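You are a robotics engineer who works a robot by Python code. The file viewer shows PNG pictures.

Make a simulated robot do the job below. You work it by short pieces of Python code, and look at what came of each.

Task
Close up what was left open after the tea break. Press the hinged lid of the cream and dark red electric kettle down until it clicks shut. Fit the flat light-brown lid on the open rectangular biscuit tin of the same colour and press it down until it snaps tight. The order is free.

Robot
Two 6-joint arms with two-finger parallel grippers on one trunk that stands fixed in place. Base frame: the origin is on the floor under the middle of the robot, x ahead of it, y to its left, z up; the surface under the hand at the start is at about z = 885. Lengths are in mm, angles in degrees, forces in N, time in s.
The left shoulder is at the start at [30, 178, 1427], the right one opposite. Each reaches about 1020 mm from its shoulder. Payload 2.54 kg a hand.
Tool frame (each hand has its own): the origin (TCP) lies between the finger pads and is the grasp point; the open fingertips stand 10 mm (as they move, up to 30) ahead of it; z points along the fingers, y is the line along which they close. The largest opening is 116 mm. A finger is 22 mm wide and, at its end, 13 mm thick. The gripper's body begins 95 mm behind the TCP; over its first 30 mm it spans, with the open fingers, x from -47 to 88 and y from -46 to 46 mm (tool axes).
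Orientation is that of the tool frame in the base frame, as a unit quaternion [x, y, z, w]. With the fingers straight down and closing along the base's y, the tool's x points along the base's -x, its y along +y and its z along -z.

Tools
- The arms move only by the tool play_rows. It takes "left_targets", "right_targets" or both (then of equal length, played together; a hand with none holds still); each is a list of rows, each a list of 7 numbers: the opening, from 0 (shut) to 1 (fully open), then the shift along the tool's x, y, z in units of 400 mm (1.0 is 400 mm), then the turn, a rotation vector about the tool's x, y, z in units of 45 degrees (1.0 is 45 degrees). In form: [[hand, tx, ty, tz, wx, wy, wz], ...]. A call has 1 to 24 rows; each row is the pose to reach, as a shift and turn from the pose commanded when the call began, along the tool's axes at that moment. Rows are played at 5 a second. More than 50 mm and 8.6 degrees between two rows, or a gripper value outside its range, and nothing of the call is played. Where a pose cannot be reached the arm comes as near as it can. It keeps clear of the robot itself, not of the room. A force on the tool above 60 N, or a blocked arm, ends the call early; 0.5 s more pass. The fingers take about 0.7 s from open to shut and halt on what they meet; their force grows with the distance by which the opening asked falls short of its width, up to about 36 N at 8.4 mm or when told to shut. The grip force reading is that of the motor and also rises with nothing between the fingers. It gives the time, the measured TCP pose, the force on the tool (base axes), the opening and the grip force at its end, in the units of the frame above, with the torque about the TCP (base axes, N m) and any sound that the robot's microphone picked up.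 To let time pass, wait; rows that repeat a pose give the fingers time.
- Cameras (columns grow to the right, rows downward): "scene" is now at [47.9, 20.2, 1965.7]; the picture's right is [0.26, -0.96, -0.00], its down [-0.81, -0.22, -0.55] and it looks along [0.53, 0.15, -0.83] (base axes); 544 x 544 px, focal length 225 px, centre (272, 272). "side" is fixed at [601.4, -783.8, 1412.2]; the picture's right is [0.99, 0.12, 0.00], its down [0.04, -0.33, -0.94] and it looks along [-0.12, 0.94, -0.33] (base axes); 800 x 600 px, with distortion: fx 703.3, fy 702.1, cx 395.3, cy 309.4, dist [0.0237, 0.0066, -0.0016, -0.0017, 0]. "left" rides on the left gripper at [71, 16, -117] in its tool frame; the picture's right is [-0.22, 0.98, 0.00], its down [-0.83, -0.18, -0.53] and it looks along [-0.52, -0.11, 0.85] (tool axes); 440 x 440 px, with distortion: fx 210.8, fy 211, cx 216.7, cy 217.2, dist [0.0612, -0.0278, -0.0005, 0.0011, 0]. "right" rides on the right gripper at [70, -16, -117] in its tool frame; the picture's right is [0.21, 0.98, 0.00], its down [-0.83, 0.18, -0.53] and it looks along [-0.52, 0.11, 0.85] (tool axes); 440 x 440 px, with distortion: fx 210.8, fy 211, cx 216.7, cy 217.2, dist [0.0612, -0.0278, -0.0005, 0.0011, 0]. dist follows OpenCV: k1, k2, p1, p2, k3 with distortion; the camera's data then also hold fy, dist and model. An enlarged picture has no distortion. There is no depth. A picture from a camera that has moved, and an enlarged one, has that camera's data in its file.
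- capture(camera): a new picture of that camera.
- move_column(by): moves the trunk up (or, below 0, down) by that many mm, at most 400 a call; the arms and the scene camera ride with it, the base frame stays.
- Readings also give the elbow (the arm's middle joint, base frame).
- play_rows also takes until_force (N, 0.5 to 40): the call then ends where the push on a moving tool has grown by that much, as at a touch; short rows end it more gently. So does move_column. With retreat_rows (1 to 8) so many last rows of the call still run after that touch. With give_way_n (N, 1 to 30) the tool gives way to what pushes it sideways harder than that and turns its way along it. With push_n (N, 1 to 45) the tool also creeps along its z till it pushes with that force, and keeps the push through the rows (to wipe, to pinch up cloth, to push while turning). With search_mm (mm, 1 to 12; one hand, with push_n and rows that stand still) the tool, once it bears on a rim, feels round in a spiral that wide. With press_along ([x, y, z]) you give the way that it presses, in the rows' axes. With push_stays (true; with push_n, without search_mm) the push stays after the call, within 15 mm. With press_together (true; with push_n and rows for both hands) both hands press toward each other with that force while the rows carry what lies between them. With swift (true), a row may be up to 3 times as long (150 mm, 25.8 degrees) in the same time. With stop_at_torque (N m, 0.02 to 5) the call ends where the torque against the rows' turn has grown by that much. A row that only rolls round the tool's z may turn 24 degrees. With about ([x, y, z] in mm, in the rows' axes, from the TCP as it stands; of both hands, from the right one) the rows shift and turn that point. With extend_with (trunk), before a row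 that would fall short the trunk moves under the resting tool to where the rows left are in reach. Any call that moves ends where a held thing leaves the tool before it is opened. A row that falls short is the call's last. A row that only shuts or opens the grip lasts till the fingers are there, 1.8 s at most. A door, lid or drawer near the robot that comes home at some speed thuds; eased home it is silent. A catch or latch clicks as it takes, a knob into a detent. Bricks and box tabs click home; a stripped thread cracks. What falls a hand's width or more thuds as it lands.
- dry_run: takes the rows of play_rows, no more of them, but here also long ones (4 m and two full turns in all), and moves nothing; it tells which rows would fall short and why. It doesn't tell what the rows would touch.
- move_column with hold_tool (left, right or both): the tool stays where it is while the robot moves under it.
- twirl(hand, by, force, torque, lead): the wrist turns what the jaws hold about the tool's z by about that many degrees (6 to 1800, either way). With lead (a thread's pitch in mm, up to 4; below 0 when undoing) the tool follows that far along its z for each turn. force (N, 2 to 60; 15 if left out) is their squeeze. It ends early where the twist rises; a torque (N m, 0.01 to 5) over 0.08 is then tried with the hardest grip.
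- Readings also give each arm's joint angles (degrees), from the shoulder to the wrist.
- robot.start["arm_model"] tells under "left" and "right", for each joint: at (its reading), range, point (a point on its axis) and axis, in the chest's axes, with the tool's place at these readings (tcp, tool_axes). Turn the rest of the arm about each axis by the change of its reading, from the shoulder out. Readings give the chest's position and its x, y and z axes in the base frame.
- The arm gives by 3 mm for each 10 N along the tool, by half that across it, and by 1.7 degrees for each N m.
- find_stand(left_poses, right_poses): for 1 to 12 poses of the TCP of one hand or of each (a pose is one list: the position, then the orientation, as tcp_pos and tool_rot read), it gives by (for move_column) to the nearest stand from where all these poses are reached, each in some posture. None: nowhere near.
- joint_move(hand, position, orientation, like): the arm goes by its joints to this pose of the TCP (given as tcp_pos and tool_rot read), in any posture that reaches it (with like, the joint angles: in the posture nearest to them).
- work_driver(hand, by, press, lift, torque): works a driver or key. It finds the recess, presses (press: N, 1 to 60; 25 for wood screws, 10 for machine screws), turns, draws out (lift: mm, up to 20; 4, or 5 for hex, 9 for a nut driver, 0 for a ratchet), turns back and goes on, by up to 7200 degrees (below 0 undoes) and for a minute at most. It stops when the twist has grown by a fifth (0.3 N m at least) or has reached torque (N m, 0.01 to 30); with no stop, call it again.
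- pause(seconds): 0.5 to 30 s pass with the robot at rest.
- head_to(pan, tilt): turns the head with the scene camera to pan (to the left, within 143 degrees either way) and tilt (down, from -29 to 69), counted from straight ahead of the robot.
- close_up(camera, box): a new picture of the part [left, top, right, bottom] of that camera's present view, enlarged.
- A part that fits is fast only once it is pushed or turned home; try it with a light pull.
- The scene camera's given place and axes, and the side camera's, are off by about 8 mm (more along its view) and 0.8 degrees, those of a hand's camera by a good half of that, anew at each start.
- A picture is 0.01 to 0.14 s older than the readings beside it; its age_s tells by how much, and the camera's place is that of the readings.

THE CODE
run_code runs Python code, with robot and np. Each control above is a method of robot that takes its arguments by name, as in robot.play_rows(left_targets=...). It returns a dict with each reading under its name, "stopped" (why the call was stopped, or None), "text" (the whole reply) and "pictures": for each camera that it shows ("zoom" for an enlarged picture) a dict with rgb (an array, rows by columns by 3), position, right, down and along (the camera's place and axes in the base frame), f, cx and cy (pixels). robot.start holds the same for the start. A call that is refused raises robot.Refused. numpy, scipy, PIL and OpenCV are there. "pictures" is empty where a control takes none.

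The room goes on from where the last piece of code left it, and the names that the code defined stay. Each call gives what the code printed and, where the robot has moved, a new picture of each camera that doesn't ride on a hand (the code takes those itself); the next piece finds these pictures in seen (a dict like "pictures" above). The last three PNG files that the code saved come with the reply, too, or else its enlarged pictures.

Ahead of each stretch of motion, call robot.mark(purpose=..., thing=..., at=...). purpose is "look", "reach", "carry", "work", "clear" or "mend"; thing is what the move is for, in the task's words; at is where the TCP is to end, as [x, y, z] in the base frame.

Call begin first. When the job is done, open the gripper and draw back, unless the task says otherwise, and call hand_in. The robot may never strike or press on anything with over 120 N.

Request:
begin()

```text
The code runs in /workdir/runs/start0.
time: 0.0
left_tcp_pos: [435.0, 186.9, 1362.4]
left_tool_rot: [0.0, 1.0, -0.001, -0.001]
left_wrist_force: [-0.1, -0.2, -0.4]
left_torque: [0.0, -0.01, 0.03]
left_width: 116.1
left_gripper_force: 0.0
left_joint angles: [1.3, 3.8, 0.0, 121.5, 0.0, 89.9, -1.3]
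left_elbow: [53.7, 181.3, 1781.3]
right_tcp_pos: [465.2, -175.1, 1403.3]
right_tool_rot: [0.0, 1.0, 0.0, 0.0]
right_wrist_force: [-0.5, -0.1, 0.3]
right_torque: [0.02, 0.01, -0.01]
right_width: 116.0
right_gripper_force: 0.1
right_joint angles: [-0.5, 5.2, 0.0, 113.2, 0.0, 89.9, 0.5]
right_elbow: [64.0, -178.4, 1777.7]
trunk travel left (down, up): [-475.0, 65.0]
chest position: [2.7, 0.5, 1425.2]
chest axes: [[1.0, -0.0002, -0.0022], [0.0002, 1.0, 0.0], [0.0022, 0.0, 1.0]]
head pan, tilt: [15.3, 56.5]
at 0 s; pictures: scene, side
```

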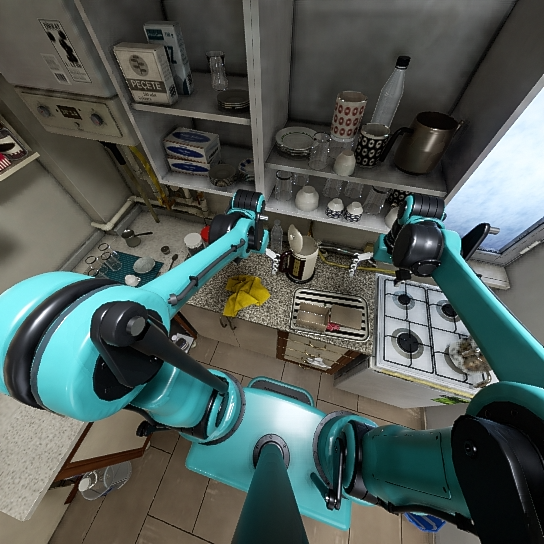

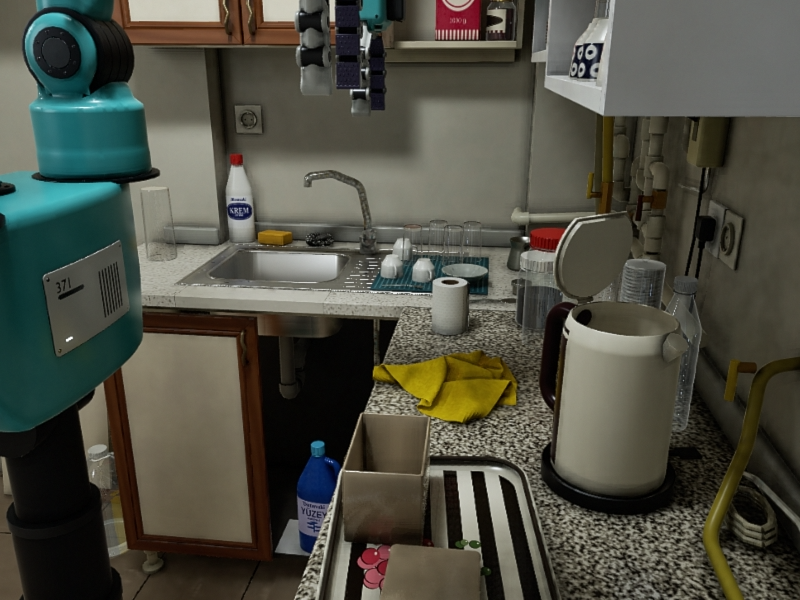

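```python
from PIL import Image
print(robot.start.keys())
for k,v in robot.start['pictures'].items():
    print(k,{a:(b if a!='rgb' else b.shape) for a,b in v.items()})
z1=robot.close_up(camera='scene',box=[270,260,380,370])
z2=robot.close_up(camera='scene',box=[255,205,345,295])
z3=robot.close_up(camera='side',box=[300,380,570,600])
for z in (z1,z2,z3):
    print({a:(b if a!='rgb' else b.shape) for a,b in z['pictures']['zoom'].items()})
print(robot.start['arm_model'])
```

```text
dict_keys(['stopped', 'text', 'time', 'left_tcp_pos', 'left_tool_rot', 'left_wrist_force', 'left_torque', 'left_width', 'left_gripper_force', 'left_joint angles', 'left_elbow', 'right_tcp_pos', 'right_tool_rot', 'right_wrist_force', 'right_torque', 'right_width', 'right_gripper_force', 'right_joint angles', 'right_elbow', 'trunk travel left (down, up)', 'chest position', 'chest axes', 'head pan, tilt', 'pictures', 'arm_model'])
scene {'position': array([  47.9,   20.2, 1965.7]), 'right': array([ 2.628e-01, -9.648e-01, -5.000e-04]), 'down': array([-0.8055, -0.2191, -0.5507]), 'along': array([ 0.5312,  0.1452, -0.8347]), 'f': 225.0, 'cx': 272.0, 'cy': 272.0, 'age_s': 0.04, 'rgb': (544, 544, 3)}
right {'position': array([ 393.7, -189.3, 1521.3]), 'right': array([-2.138e-01,  9.769e-01,  7.000e-04]), 'down': array([0.8271, 0.1806, 0.5322]), 'along': array([ 0.5197,  0.1144, -0.8467]), 'f': 210.8, 'cx': 216.7, 'cy': 217.2, 'fy': 211.0, 'dist': array([ 0.0612, -0.0278, -0.0005,  0.0011,  0.    ]), 'model': 'radial', 'age_s': 0.035, 'rgb': (440, 440, 3)}
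left {'position': array([ 364.9,  202.9, 1481.2]), 'right': array([ 0.2159,  0.9764, -0.001 ]), 'down': array([ 0.8262, -0.1822,  0.5331]), 'along': array([ 0.5203, -0.1159, -0.846 ]), 'f': 210.8, 'cx': 216.7, 'cy': 217.2, 'fy': 211.0, 'dist': array([ 0.0612, -0.0278, -0.0005,  0.0011,  0.    ]), 'model': 'radial', 'age_s': 0.05, 'rgb': (440, 440, 3)}
side {'position': array([ 601.4, -783.8, 1412.2]), 'right': array([0.9923, 0.1239, 0.    ]), 'down': array([ 0.0411, -0.3292, -0.9434]), 'along': array([-0.1169,  0.9361, -0.3317]), 'f': 703.3, 'cx': 395.3, 'cy': 309.4, 'fy': 702.1, 'dist': array([ 0.0237,  0.0066, -0.0016, -0.0017,  0.    ]), 'model': 'radial', 'age_s': 0.102, 'rgb': (600, 800, 3)}
{'position': array([  47.9,   20.2, 1965.7]), 'right': array([ 2.628e-01, -9.648e-01, -5.000e-04]), 'down': array([-0.8055, -0.2191, -0.5507]), 'along': array([ 0.5312,  0.1452, -0.8347]), 'f': 1112.7, 'cx': 9.9, 'cy': 59.3, 'age_s': 0.04, 'rgb': (544, 544, 3)}
{'position': array([  47.9,   20.2, 1965.7]), 'right': array([ 2.628e-01, -9.648e-01, -5.000e-04]), 'down': array([-0.8055, -0.2191, -0.5507]), 'along': array([ 0.5312,  0.1452, -0.8347]), 'f': 1360.0, 'cx': 102.8, 'cy': 405.0, 'age_s': 0.04, 'rgb': (544, 544, 3)}
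{'position': array([ 601.4, -783.8, 1412.2]), 'right': array([0.9923, 0.1239, 0.    ]), 'down': array([ 0.0411, -0.3292, -0.9434]), 'along': array([-0.1169,  0.9361, -0.3317]), 'f': 1924.7, 'cx': 291.1, 'cy': -193.5, 'age_s': 0.102, 'rgb': (602, 800, 3)}
{'left': {'at': [1.29, 3.75, 0.0, 121.49, 0.0, 89.93, -1.3], 'range': [[-129.0, 129.0], [-52.0, 84.0], [0.0, 0.0], [28.0, 167.0], [-164.0, 164.0], [-115.0, 115.0], [-172.0, 172.0]], 'point': [[27.2, 178.1, -162.4], [26.9, 178.1, 1.4], [33.6, 178.2, 107.3], [49.2, 178.6, 354.3], [327.9, 184.9, 184.4], [427.8, 187.1, 184.6], [428.1, 187.1, 119.6]], 'axis': [[-0.0022, 0.0, 1.0], [0.0, 0.0, 0.0], [0.0, 0.0, 0.0], [0.0, 0.0, 0.0], [-0.9998, -0.0226, -0.0022], [-0.0226, 0.9997, 0.0], [-0.0035, -0.0001, 1.0]], 'slides': [False, False, False, False, False, False, False], 'tcp': [428.7, 187.2, -60.4], 'tool_axes': [[-1.0, 0.0002, -0.0035], [0.0002, 1.0, 0.0001], [0.0035, 0.0001, -1.0]]}, 'right': {'at': [-0.47, 5.15, 0.0, 113.21, 0.0, 89.93, 0.48], 'range': [[-129.0, 129.0], [-52.0, 84.0], [0.0, 0.0], [28.0, 167.0], [-164.0, 164.0], [-115.0, 115.0], [-172.0, 172.0]], 'point': [[27.2, -178.2, -162.4], [26.9, -178.2, 1.4], [36.2, -178.1, 107.0], [57.9, -177.9, 353.6], [358.1, -175.5, 225.6], [458.1, -174.7, 225.8], [458.3, -174.7, 160.8]], 'axis': [[0.0022, 0.0, -1.0], [0.0, 0.0, 0.0], [0.0, 0.0, 0.0], [0.0, 0.0, 0.0], [1.0, 0.0082, 0.0022], [-0.0082, 1.0, 0.0], [0.0034, 0.0, -1.0]], 'slides': [False, False, False, False, False, False, False], 'tcp': [459.0, -174.7, -19.2], 'tool_axes': [[-1.0, 0.0002, -0.0034], [0.0002, 1.0, 0.0], [0.0034, 0.0, -1.0]]}}
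at 0 s; pictures: 002_zoom.png, 003_zoom.png, 004_zoom.png
```

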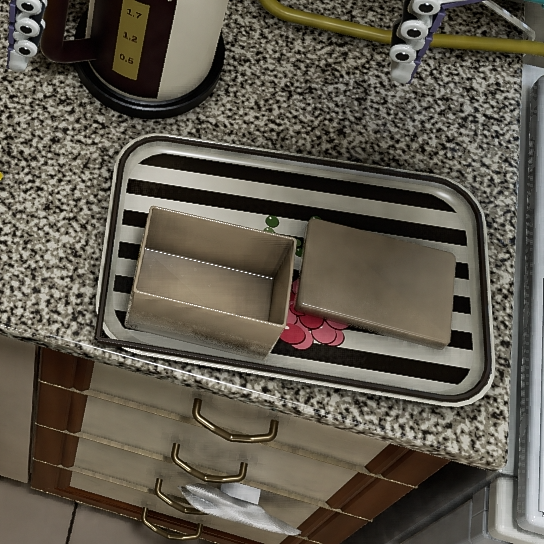

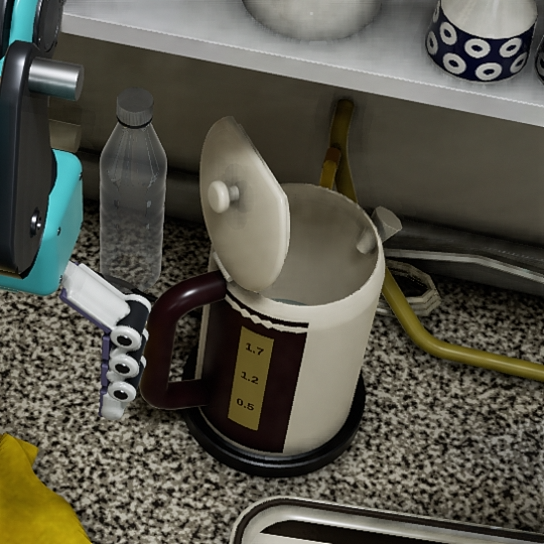

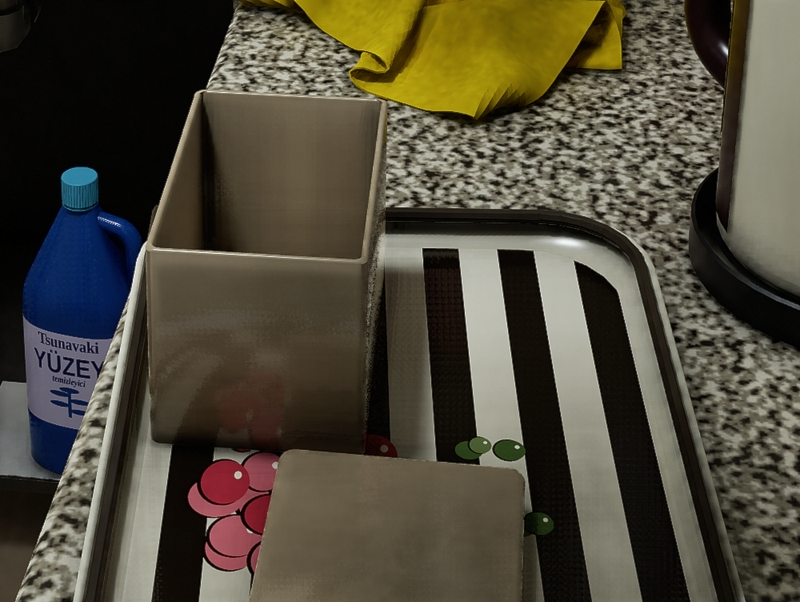

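```python
import cv2
from scipy.spatial.transform import Rotation as Rot
Z1=z1['pictures']['zoom'];Z2=z2['pictures']['zoom'];Z3=z3['pictures']['zoom']
def ray(c,u,v):
    if 'dist' in c and c.get('dist') is not None:
        K=np.array([[c['f'],0,c['cx']],[0,c.get('fy',c['f']),c['cy']],[0,0,1]])
        p=cv2.undistortPoints(np.array([[[u,v]]],float),K,np.array(c['dist'],float))[0,0]
    else: p=[(u-c['cx'])/c['f'],(v-c['cy'])/c['f']]
    d=p[0]*np.array(c['right'])+p[1]*np.array(c['down'])+np.array(c['along'])
    return np.array(c['position'],float),d/np.linalg.norm(d)
def atz(c,u,v,z):
    o,d=ray(c,u,v);return o+d*(z-o[2])/d[2]
def tri(*obs):
    A=np.zeros((3,3));b=np.zeros(3);rs=[ray(*o) for o in obs]
    for o,d in rs:
        M=np.eye(3)-np.outer(d,d);A+=M;b+=M@o
    p=np.linalg.solve(A,b)
    return p,[float(np.linalg.norm(np.cross(p-o,d))) for o,d in rs]
def proj(c,P):
    P=np.atleast_2d(np.array(P,float))-c['position']
    x=P@c['right']/(P@c['along']);y=P@c['down']/(P@c['along'])
    if c.get('dist') is not None:
        k1,k2,p1,p2,k3=c['dist'];r2=x*x+y*y;s=1+k1*r2+k2*r2*r2+k3*r2**3
        x,y=x*s+2*p1*x*y+p2*(r2+2*x*x),y*s+p1*(r2+2*y*y)+2*p2*x*y
    return np.c_[x*c['f']+c['cx'],y*c.get('fy',c['f'])+c['cy']]
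np.set_printoptions(precision=2,suppress=True)
for n,a,b in [('tin far left',(151,208),(385,101)),('tin near left',(135,292),(196,92)),('tin near right',(284,325),(146,249)),('tin far right',(297,237),(366,261)),('lid',(311,218),(524,471)),('lid',(296,305),(281,452))]:
    print(n,tri((Z1,*a),(Z3,*b)))
L0=robot.capture(camera='left')['pictures']['left'];R0=robot.capture(camera='right')['pictures']['right']
Image.fromarray(np.hstack([L0['rgb'],R0['rgb']])).resize((1760,880),Image.LANCZOS).save('hands.png')
Z4=robot.close_up(camera='side',box=[500,190,740,430])['pictures']['zoom']
Image.fromarray(Z4['rgb']).save('z4.png')
print(Z4['rgb'].shape)
```

```text
tin far left (array([543.7 ,  13.93, 984.98]), [2.3528023174068373, 2.3528023174066584])
tin near left (array([455.05,  11.58, 985.26]), [2.2264554302486252, 2.2264554302485466])
tin near right (array([ 458.62, -125.78,  986.97]), [1.9515409857738457, 1.9515409857737995])
tin far right (array([ 547.66, -126.23,  988.79]), [1.6896702552353187, 1.689670255235373])
lid (array([ 612.57, -148.93,  912.3 ]), [2.333834349473224, 2.3338343494732245])
lid (array([ 515.29, -145.99,  909.6 ]), [2.5820411349754138, 2.582041134975456])
(602, 800, 3)
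at 0 s; pictures: hands.png, z4.png
```

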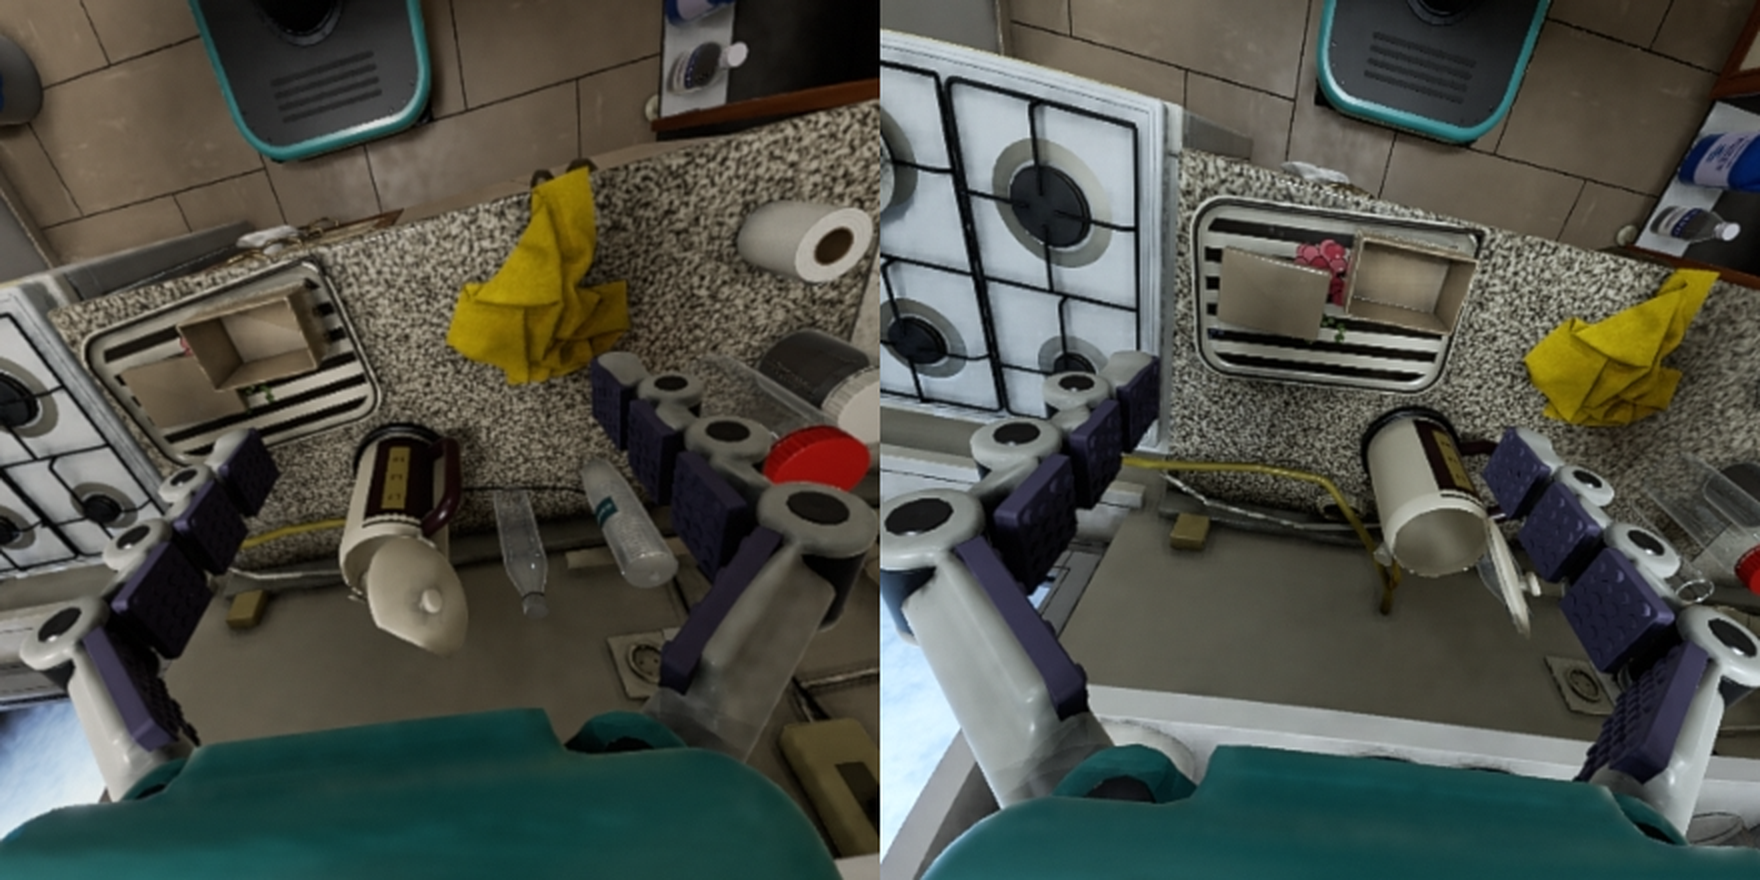

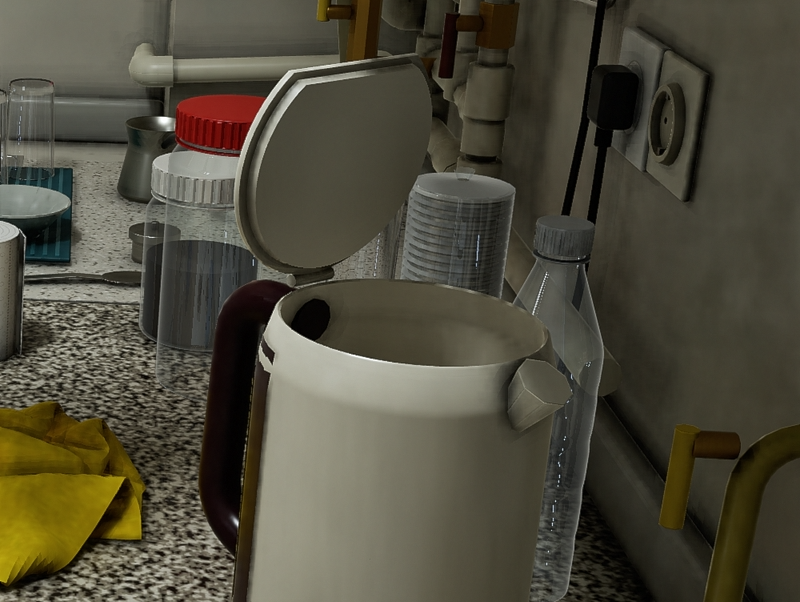

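```python
def cu(cam,box,name):
    z=robot.close_up(camera=cam,box=box)['pictures']['zoom'];Image.fromarray(z['rgb']).save(name+'.png');print(name,z['rgb'].shape);return z
ZR1=cu('right',[155,75,315,235],'zr1')
ZR2=cu('right',[230,195,350,325],'zr2')
ZL2=cu('left',[150,205,275,335],'zl2')
```

```text
zr1 (440, 440, 3)
zr2 (440, 440, 3)
zl2 (440, 440, 3)
at 0 s; pictures: zr1.png, zr2.png, zl2.png
```

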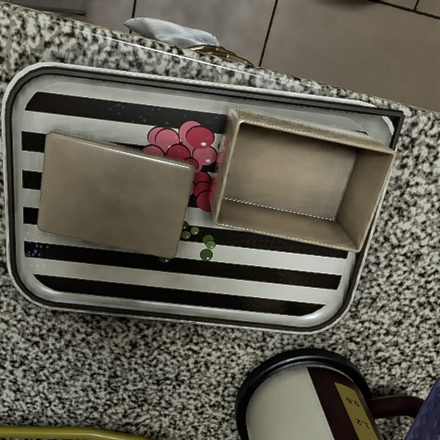

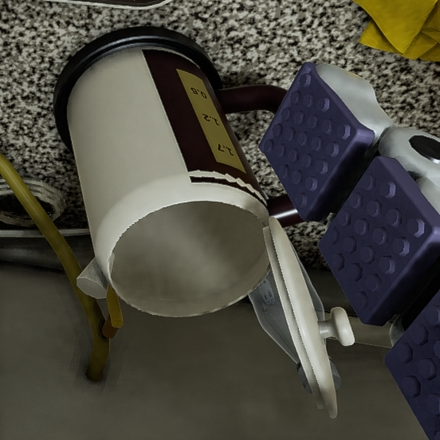

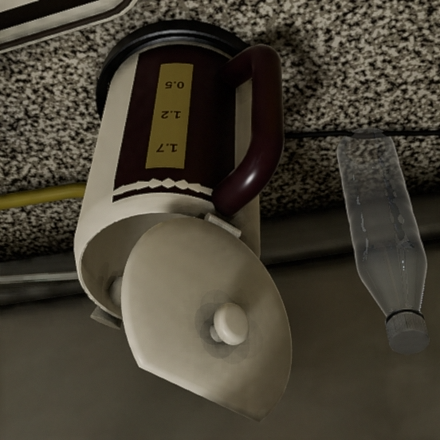

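```python
for n,a,b,c in [('tin far left',(151,208),(385,101),(359,252)),('tin near left',(135,292),(196,92),(395,152)),('tin near right',(284,325),(146,249),(240,117)),('tin far right',(297,237),(366,261),(214,223)),('lid',(311,218),(524,471),(177,258)),('lid',(296,305),(281,452),(195,165))]:
    print(n,tri((Z1,*a),(Z3,*b),(ZR1,*c)), tri((Z3,*b),(ZR1,*c)))
for n,a,c in [('lid far right',(456,252),(37,228)),('lid near right',(450,343),(47,131))]:
    print(n,tri((Z1,*a),(ZR1,*c)),atz(Z1,*a,911),atz(ZR1,*c,911))
print('knob top',tri((Z2,217,196),(ZR2,345,326),(ZL2,232,323)))
print('hinge',tri((Z2,220,268),(Z4,310,277),(ZL2,224,224)))
print('lid corner near',tri((Z2,288,198),(Z4,290,70),(ZL2,139,366)))
print('lid corner far',tri((Z2,234,117),(Z4,415,55),(ZL2,259,421),(ZR2,334,418)))
print('spout',tri((Z2,386,220),(Z4,544,381),(ZR2,92,287)))
for n,z in [('a',Z2),('b',ZR2),('c',ZL2)]:
    Image.fromarray(z['rgb']).resize((z['rgb'].shape[1]*2,z['rgb'].shape[0]*2),Image.LANCZOS).save(n+'.png')
```

```text
tin far left (array([540.95,  18.55, 985.1 ]), [5.292106350312985, 4.639255112270068, 7.289038974443337]) (array([541.86,  28.94, 976.89]), [3.083392046234242, 3.0833920462341844])
tin near left (array([451.62,  15.47, 986.01]), [4.7087379447628805, 5.0684891676213875, 7.3274599452157965]) (array([450.77,  25.22, 977.8 ]), [3.9174235589003366, 3.917423558900415])
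tin near right (array([ 454.66, -121.82,  986.58]), [4.950404327514768, 5.081444741516138, 7.784848151378548]) (array([ 453.41, -115.2 ,  979.69]), [4.768562095299875, 4.768562095299869])
tin far right (array([ 544.47, -121.55,  987.45]), [5.464558030993831, 4.360066038167476, 7.690720001372357]) (array([ 544.47, -114.39,  980.41]), [3.964228419956557, 3.964228419956728])
lid (array([ 610.31, -142.72,  909.57]), [7.134335058592444, 4.4005399666678455, 8.85725738926181]) (array([ 611.84, -133.7 ,  900.08]), [3.3561655054044257, 3.356165505404609])
lid (array([ 512.67, -142.65,  908.41]), [4.299270148099101, 4.520536383317772, 6.0530128121489435]) (array([ 512.73, -137.3 ,  902.74]), [3.883815406353716, 3.883815406353788])
lid far right (array([ 585.27, -279.81,  962.32]), [1.9420718892199533, 1.9420718892199234]) [ 611.45 -296.74  911.  ] [ 604.17 -286.45  911.  ]
lid near right (array([ 500.19, -283.7 ,  942.5 ]), [3.056390800724807, 3.0563908007248073]) [ 512.65 -295.86  911.  ] [ 507.52 -286.    911.  ]
knob top (array([ 717.37,  121.58, 1216.7 ]), [6.356471716711327, 3.323773369128735, 3.3746671999810722])
hinge (array([ 737.78,  112.32, 1117.22]), [1.3113863658389386, 0.37725400592474645, 1.479028692062707])
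lid corner near (array([ 714.57,   68.35, 1236.18]), [3.41101806098557, 1.8780132167881423, 2.560020577220391])
lid corner far (array([ 778.88,  126.51, 1237.97]), [7.990856328209053, 5.240355690916675, 0.875622668526639, 10.22422060728561])
spout (array([ 826.7 ,   -2.95, 1112.  ]), [6.198262955145839, 2.558008933254996, 7.584394220716663])
at 0 s; pictures: a.png, b.png, c.png
```

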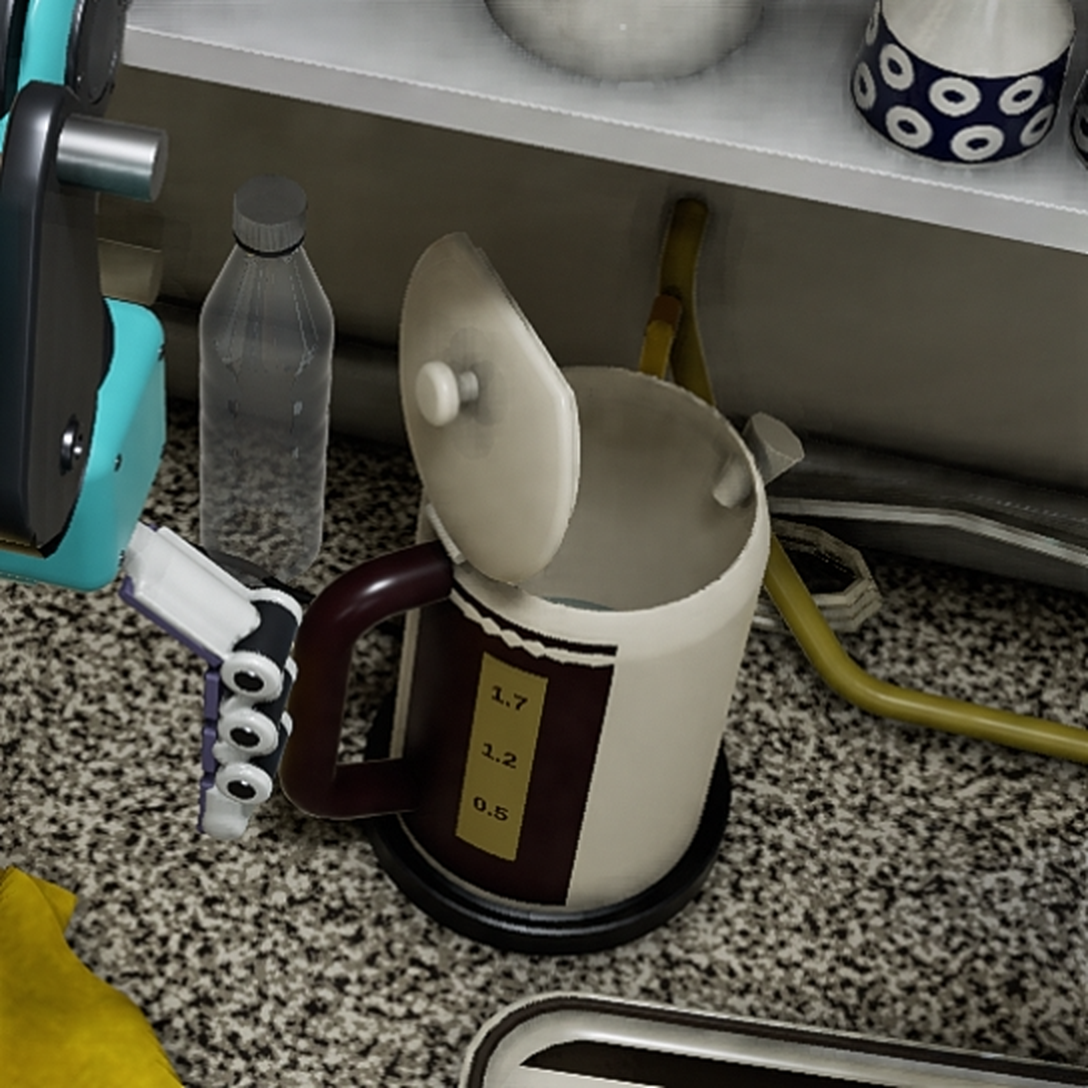

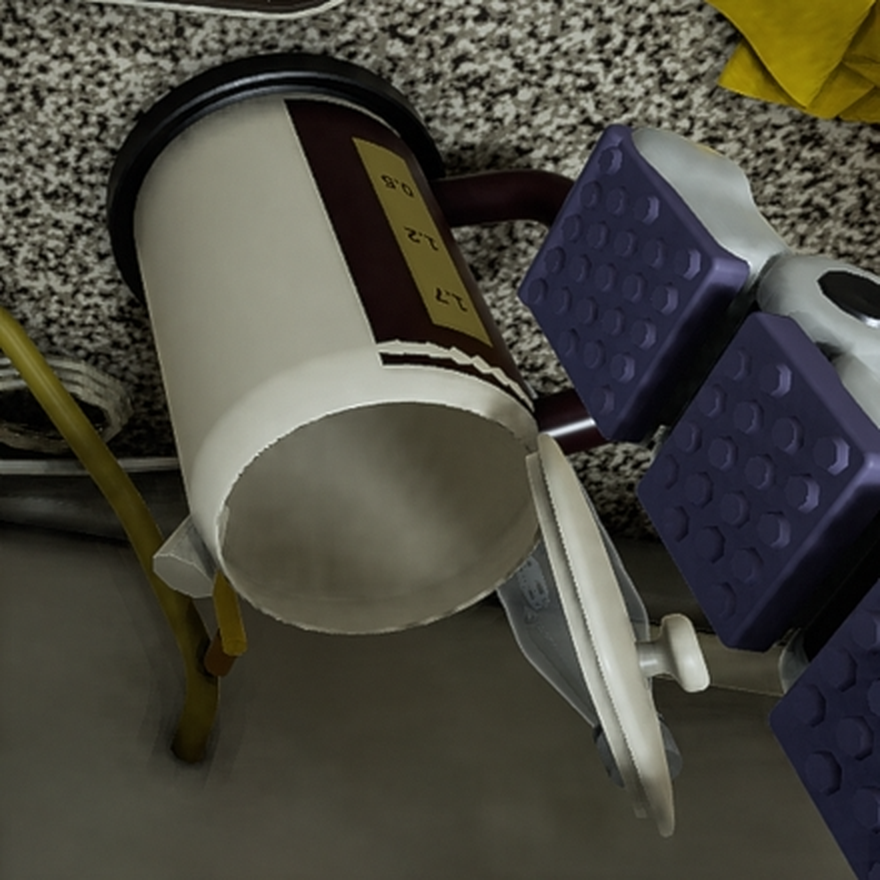

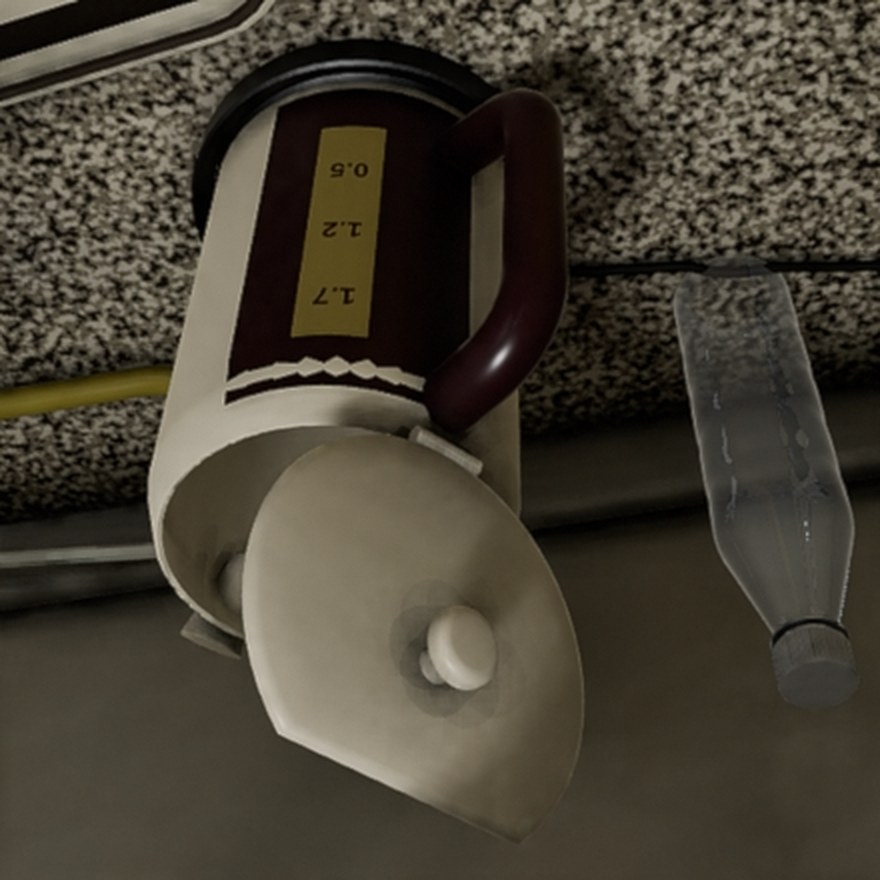

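```python
import time, os
SZ={'scene':(544,544),'side':(800,600),'left':(440,440),'right':(440,440)}
def tiles(cam,box,zoom):
    W,H=SZ[cam];w,h=W/zoom,H/zoom
    l,t,r,b=box;l=max(l,0);t=max(t,0);r=min(r,W);b=min(b,H)
    nx=max(1,int(np.ceil((r-l)/w*1.05)));ny=max(1,int(np.ceil((b-t)/h*1.05)))
    out=[]
    for x in np.linspace(l,max(l,r-w),nx):
        for y in np.linspace(t,max(t,b-h),ny):
            x0=min(x,W-w);y0=min(y,H-h)
            out.append(robot.close_up(camera=cam,box=[int(x0),int(y0),int(x0+w),int(y0+h)])['pictures']['zoom'])
    return out
def ortho(ts,z,xr=(420,900),yr=(-360,420),res=0.5):
    xs=np.arange(xr[1],xr[0],-res);ys=np.arange(yr[1],yr[0],-res)
    X,Y=np.meshgrid(xs,ys,indexing='ij');P=np.c_[X.ravel(),Y.ravel(),np.full(X.size,z)]
    out=np.zeros(X.shape+(3,),np.uint8)
    for c in ts:
        uv=proj(c,P).reshape(X.shape+(2,)).astype(np.float32)
        H,W=c['rgb'].shape[:2]
        m=(uv[...,0]>=0)&(uv[...,0]<=W-1)&(uv[...,1]>=0)&(uv[...,1]<=H-1)&(((P-c['position'])@c['along']).reshape(X.shape)>0)
        im=cv2.remap(c['rgb'],uv[...,0],uv[...,1],cv2.INTER_LINEAR);out[m]=im[m]
    return out
t0=time.time()
T={}
T['scene']=tiles('scene',[190,230,385,355],5)
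T['side']=tiles('side',[290,330,800,600],3)
T['right0']=tiles('right',[140,70,400,260],4)
T['left0']=tiles('left',[20,90,320,260],4)
print({k:len(v) for k,v in T.items()},time.time()-t0)
O={k:ortho(v,885) for k,v in T.items()}
Image.fromarray(np.vstack([np.hstack([O['scene'],O['side']]),np.hstack([O['right0'],O['left0']])])).resize((1560,960),Image.LANCZOS).save('ortho.png')
```

```text
{'scene': 4, 'side': 6, 'right0': 6, 'left0': 6} 26.102481365203857
at 0 s; pictures: ortho.png
```

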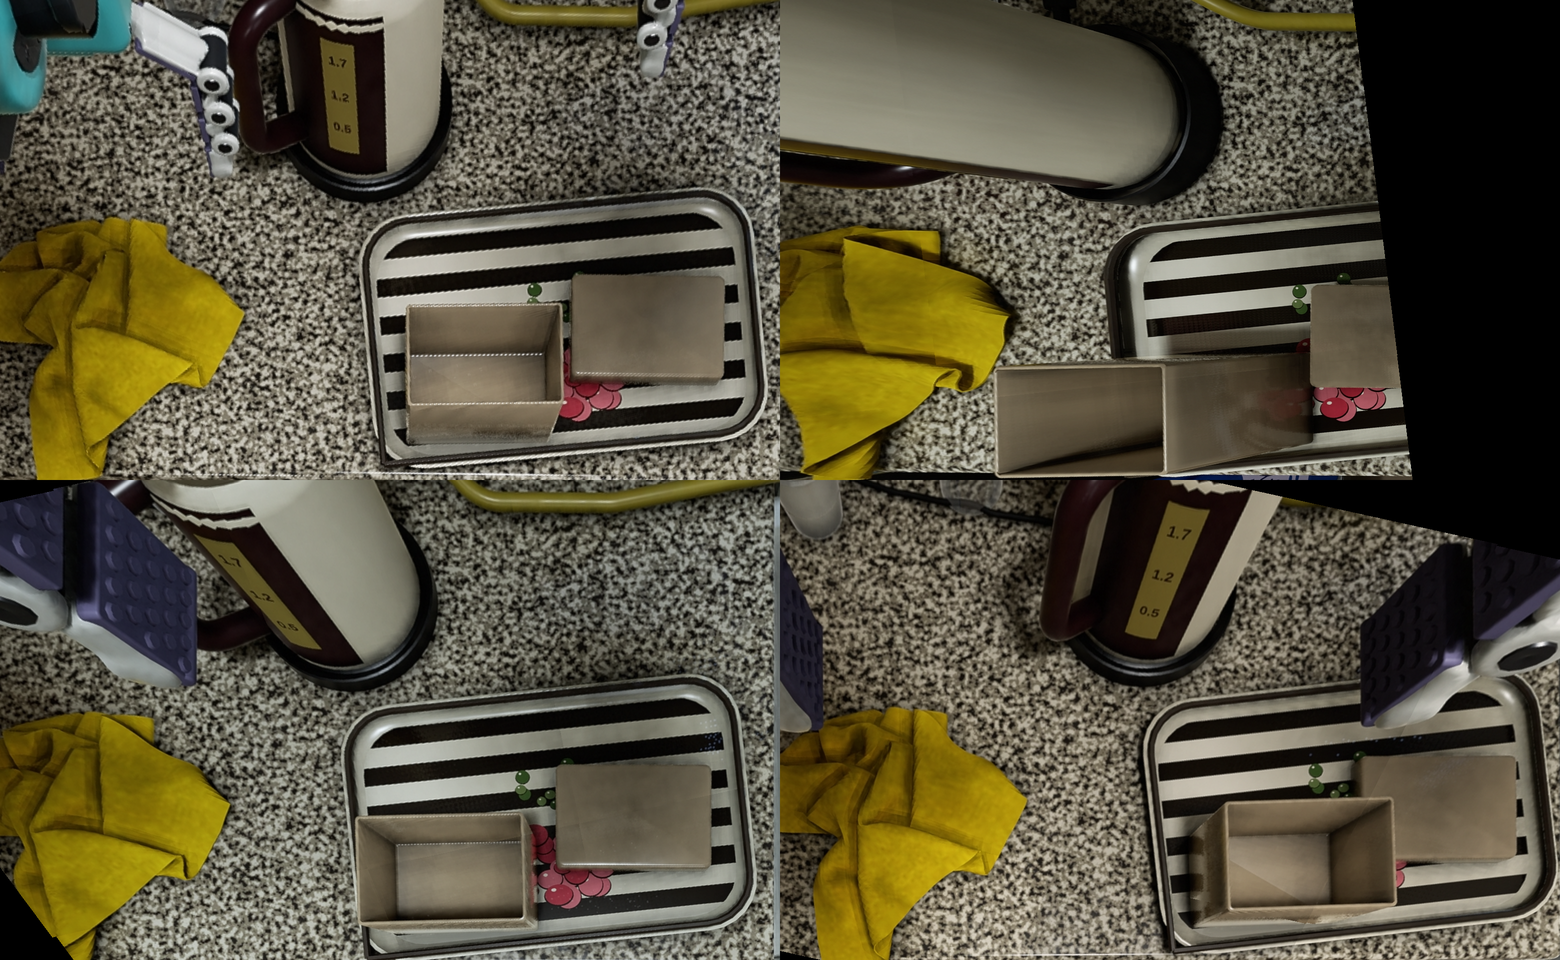

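```python
from scipy.optimize import least_squares
def gray(im):
    g=cv2.cvtColor(im,cv2.COLOR_RGB2GRAY).astype(np.float32)
    return cv2.GaussianBlur(g,(0,0),1.5)-cv2.GaussianBlur(g,(0,0),12)
def match(Oa,Ob,h=36,s=60,step=50,thr=0.72):
    a=gray(Oa);b=gray(Ob);out=[]
    for i in range(h+s,a.shape[0]-h-s,step):
        for j in range(h+s,a.shape[1]-h-s,step):
            p=a[i-h:i+h+1,j-h:j+h+1]
            if p.std()<12 or (Oa[i-h:i+h+1,j-h:j+h+1].sum(2)==0).mean()>0.02: continue
            r=cv2.matchTemplate(b[i-h-s:i+h+s+1,j-h-s:j+h+s+1],p,cv2.TM_CCOEFF_NORMED)
            _,m,_,(x,y)=cv2.minMaxLoc(r)
            if m<thr or x in(0,2*s) or y in (0,2*s): continue
            r2=r.copy();r2[max(0,y-8):y+9,max(0,x-8):x+9]=0
            if r2.max()>0.45: continue
            dx=0.5*(r[y,x-1]-r[y,x+1])/(r[y,x-1]-2*m+r[y,x+1]);dy=0.5*(r[y-1,x]-r[y+1,x])/(r[y-1,x]-2*m+r[y+1,x])
            out.append((i,j,i+y-s+dy,j+x-s+dx))
    return np.array(out).reshape(-1,4)
def o2w(i,j,z=885): return np.c_[900-0.5*i,420-0.5*j,np.full(len(i),z)]
M={}
ks=list(T)
for ia in range(len(ks)):
    for ib in range(ia+1,len(ks)):
        m=match(O[ks[ia]],O[ks[ib]],thr=0.62);M[ks[ia],ks[ib]]=m
        print(ks[ia],ks[ib],len(m),np.median(m[:,2:]-m[:,:2],0)*-0.5 if len(m) else None)
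def camR(c):
    R=np.c_[c['right'],c['down'],c['along']];return R
MOUNT={'scene':0,'side':1,'right':2,'left':3}
def corr(c,p):
    # p: rotation (deg) and shift (mm) in the camera's own axes
    R=camR(c);R2=R@Rot.from_rotvec(np.radians(p[:3])).as_matrix()
    d=dict(c);d['position']=c['position']+R@p[3:];d['right'],d['down'],d['along']=R2.T;return d
def mnt(k): return MOUNT[k.rstrip('0123456789')]
def replane(c,p,P,z):
    R=camR(c);v=np.linalg.solve(R,(P-c['position']).T).T;c2=corr(c,p);d=v@camR(c2).T
    return c2['position']+d*((z-c2['position'][2])/d[:,2:3])
def resid(x):
    ps=x[:24].reshape(4,6);z=x[24];r=[]
    for (a,b),m in M.items():
        if len(m)==0: continue
        A=replane(T[a][0],ps[mnt(a)],o2w(m[:,0],m[:,1]),z);B=replane(T[b][0],ps[mnt(b)],o2w(m[:,2],m[:,3]),z)
        r.append(((A-B)[:,:2]/0.5).ravel())
    r=np.concatenate(r);r=np.sign(r)*np.sqrt(2*np.log1p(r*r/2))
    sig=np.array([[.5]*3+[5,5,8]]*2+[[.3]*3+[3,3,4]]*2)
    return np.r_[r,(ps/sig).ravel(),(z-885)/2]
sol=least_squares(resid,np.r_[np.zeros(24),885.],x_scale='jac')
print(sol.x[:24].reshape(4,6),sol.x[24],np.median(abs(sol.fun[:-25]))*0.5)
PS=sol.x[:24].reshape(4,6)
def C(c,k): return corr(c,PS[mnt(k)])
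for n,a,b,c in [('tin far left',(151,208),(385,101),(359,252)),('tin near left',(135,292),(196,92),(395,152)),('tin near right',(284,325),(146,249),(240,117)),('tin far right',(297,237),(366,261),(214,223)),('lid',(311,218),(524,471),(177,258)),('lid',(296,305),(281,452),(195,165))]:
    print(n,tri((C(Z1,'scene'),*a),(C(Z3,'side'),*b),(C(ZR1,'right'),*c)))
```

```text
scene side 89 [-1.69  5.48]
scene right0 150 [-9.09 12.1 ]
scene left0 151 [-5.51  0.5 ]
side right0 93 [-7.91  5.96]
side left0 81 [-3.94 -5.16]
right0 left0 125 [  4.68 -11.47]
[[-0.17 -0.22 -0.61 -0.78  2.7   6.42]
 [ 0.09 -0.4  -0.21 -1.58 -0.37 -7.49]
 [-0.06 -0.03 -0.06 -5.18 -0.75  5.09]
 [-0.02 -0.31  0.28  5.31 -2.64 -0.42]] 887.1577084339646 0.032545350349514085
tin far left (array([538.05,  17.21, 984.7 ]), [1.673917886888466, 0.553988253881523, 1.1229729010032485])
tin near left (array([448.98,  13.51, 985.46]), [0.5159770732877448, 0.08549658955718663, 0.5972322643193853])
tin near right (array([ 452.91, -123.23,  985.97]), [1.542783095797632, 0.5089816670898702, 1.4591930426451514])
tin far right (array([ 542.48, -122.23,  986.94]), [0.9393722649989598, 0.39696381227221333, 1.2318621224366841])
lid (array([ 608.64, -142.95,  908.48]), [2.090302565607874, 0.9701743558883931, 2.3679344336056904])
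lid (array([ 511.08, -143.69,  907.49]), [0.44258695418795296, 0.24758243531555263, 0.5646371053219389])
at 0 s; pictures: none, as the robot has not moved
```

```python
from PIL import ImageDraw
def topview(ts,k,z,xr,yr,res=0.25,grid=10):
    im=Image.fromarray(ortho([C(t,k) for t in ts],z,xr,yr,res));d=ImageDraw.Draw(im)
    for x in range(int(np.ceil(xr[0]/grid)*grid),int(xr[1]),grid):
        i=(xr[1]-x)/res;d.line([(0,i),(8,i)],fill=(0,255,255));d.text((10,i-5),str(x),fill=(0,255,255))
    for y in range(int(np.ceil(yr[0]/grid)*grid),int(yr[1]),grid):
        j=(yr[1]-y)/res;d.line([(j,0),(j,8)],fill=(0,255,255));d.text((j-10,10),str(y),fill=(0,255,255))
    return np.array(im)
a=[topview(T[k],k,986,(430,570),(-145,40)) for k in T]
Image.fromarray(np.vstack([np.hstack(a[:2]),np.hstack(a[2:])])).save('tin.png')
a=[topview(T[k],k,907,(490,630),(-310,-125)) for k in T]
Image.fromarray(np.vstack([np.hstack(a[:2]),np.hstack(a[2:])])).save('lid.png')
cZ2,cZ4,cR2,cL2=C(Z2,'scene'),C(Z4,'side'),C(ZR2,'right'),C(ZL2,'left')
print('knob top',tri((cZ2,216,196),(cR2,347,326),(cL2,233,323)))
print('hinge',tri((cZ2,221,268),(cZ4,310,277),(cL2,224,224)))
print('lid corner near',tri((cZ2,287,196),(cZ4,290,70),(cL2,139,367)))
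print('lid corner far',tri((cZ2,231,116),(cZ4,415,55),(cL2,260,421),(cR2,334,418)))
print('spout',tri((cZ2,386,220),(cZ4,544,381),(cR2,90,287)))
S0=C(robot.start['pictures']['scene'],'scene');D0=C(robot.start['pictures']['side'],'side')
for z in (1340,1360,1380,1400):
    print(z,atz(cZ2,64,33,z),atz(cZ2,543,126,z),atz(D0,603,115,z),atz(D0,545,87,z),atz(C(R0,'right'),110,352,z),atz(C(R0,'right'),355,378,z))
```

```text
knob top (array([ 722.86,  124.9 , 1206.94]), [0.13730760349906596, 0.14546833389457126, 0.04193499407620401])
hinge (array([ 731.1 ,  116.04, 1118.5 ]), [1.1920728685466324, 0.8103639184978781, 0.3839878838054216])
lid corner near (array([ 707.89,   73.8 , 1238.03]), [1.5897499484715871, 0.923108221897669, 1.3792849188753862])
lid corner far (array([ 775.65,  128.87, 1236.76]), [0.764556429156529, 0.7380295007939645, 0.5471103087627119, 0.5548634266854997])
spout (array([ 823.29,   -2.76, 1111.42]), [1.628903364978013, 0.8857296993977118, 1.3268321493095228])
1340 [ 715.99  236.39 1340.  ] [ 717.45  -77.87 1340.  ] [ 768.07  352.82 1340.  ] [ 768.78 1679.77 1340.  ] [ 789.08 -281.72 1340.  ] [ 784.37  143.9  1340.  ]
1360 [ 694.43  229.44 1360.  ] [ 695.84  -74.66 1360.  ] [ 723.45   47.97 1360.  ] [ 723.98 1021.23 1360.  ] [ 744.65 -271.78 1360.  ] [ 740.48  105.64 1360.  ]
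1380 [ 672.88  222.49 1380.  ] [ 674.24  -71.46 1380.  ] [ 678.84 -256.88 1380.  ] [ 679.17  362.69 1380.  ] [ 700.23 -261.83 1380.  ] [ 696.59   67.38 1380.  ]
1400 [ 651.32  215.54 1400.  ] [ 652.63  -68.25 1400.  ] [ 634.23 -561.72 1400.  ] [ 634.37 -295.85 1400.  ] [ 655.8  -251.89 1400.  ] [ 652.7    29.12 1400.  ]
at 0 s; pictures: tin.png, lid.png
```

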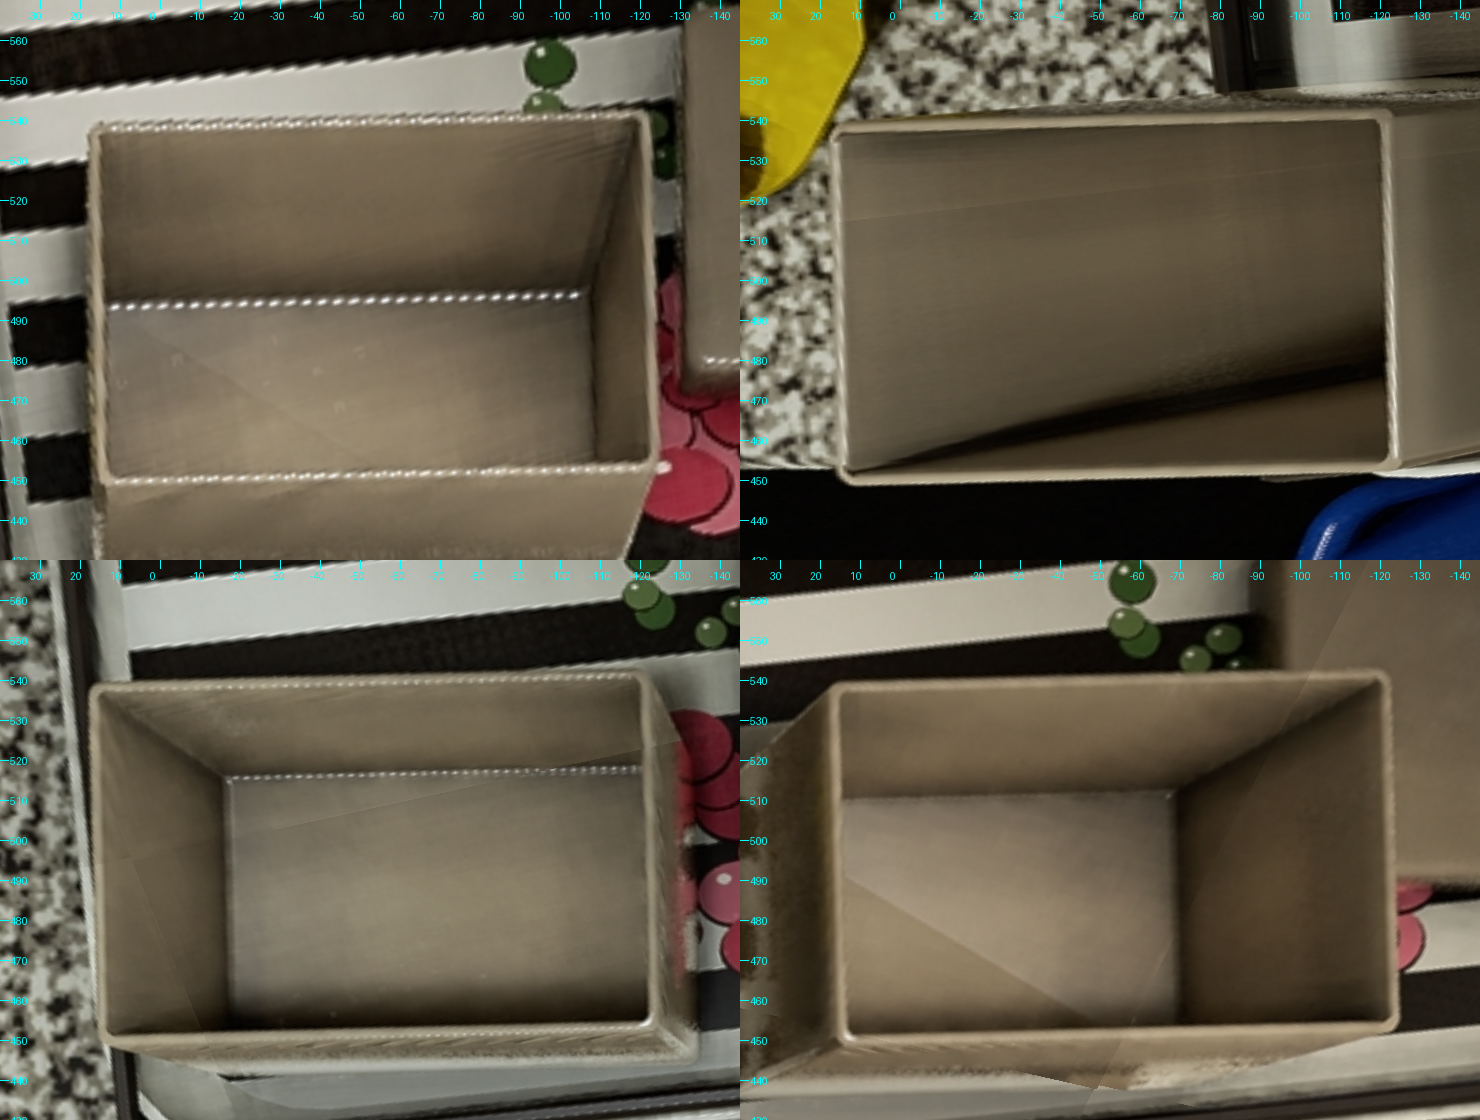

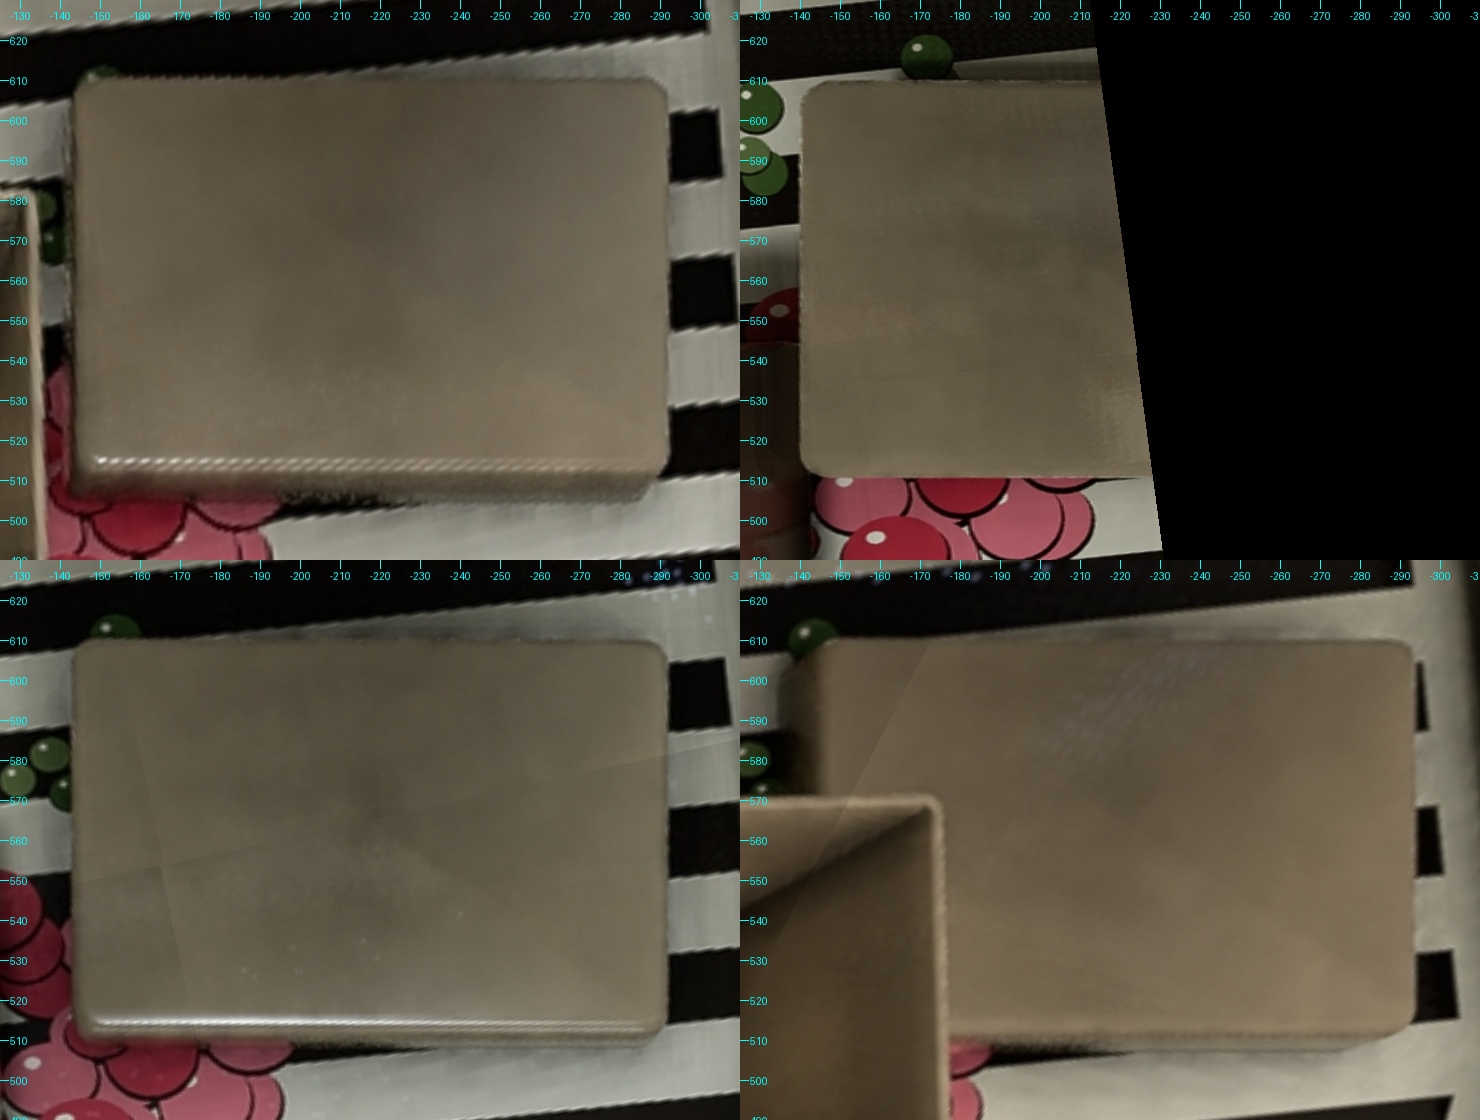

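```python
ST={h:(np.array(robot.start[h+'_tcp_pos'],float),Rot.from_quat(robot.start[h+'_tool_rot'])) for h in('left','right')}
CMD=dict(ST)
def meas(r,h): return np.array(r[h+'_tcp_pos'],float),Rot.from_quat(r[h+'_tool_rot'])
def down(yaw): return Rot.from_euler('z',yaw,degrees=True)*Rot.from_quat([0,1,0,0])
def rows(h,poses,base=None):
    p0,R0_=base or CMD[h];out=[]
    for g,p,R in poses:
        out.append([float(g)]+list(map(float,R0_.inv().apply(np.array(p,float)-p0)/400))+list(map(float,(R0_.inv()*R).as_rotvec(degrees=True)/45)))
    return out
def ease(n):
    t=np.arange(1,n+1)/n;return t*t*(3-2*t)
def line(a,b,n,g,e=True):
    (pa,Ra),(pb,Rb)=a,b;rv=(Ra.inv()*Rb).as_rotvec();ss=ease(n) if e else np.arange(1,n+1)/n
    return [(g,np.array(pa)+(np.array(pb,float)-pa)*s,Ra*Rot.from_rotvec(rv*s)) for s in ss]
def play(h,poses,**kw):
    r=robot.play_rows(**{h+'_targets':rows(h,poses)},**kw)
    if r['stopped'] or 'push_n' in kw or 'give_way_n' in kw: CMD[h]=meas(r,h)
    else: CMD[h]=(np.array(poses[-1][1],float),poses[-1][2])
    print(r['text']);return r
P=line(CMD['right'],([560.5,-217.5,1010],down(90)),18,1)
chk=P+line((P[-1][1],P[-1][2]),([560.5,-217.5,912],down(90)),3,1)+[(1,[495.5,-53.6,1010],down(91.4))]
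d=robot.dry_run(right_targets=rows('right',chk));print(d['text'])
```

```text
right hand would fall short: row 22 (row 22: joint 3 at its end (1 is at the shoulder); short by 172.0 mm and 1.0 degrees; the last pose is in reach with the trunk moved by -50.0 mm; with extend_with the robot looks for a place from which the rows are in reach)
at 0 s; pictures: scene, side
```

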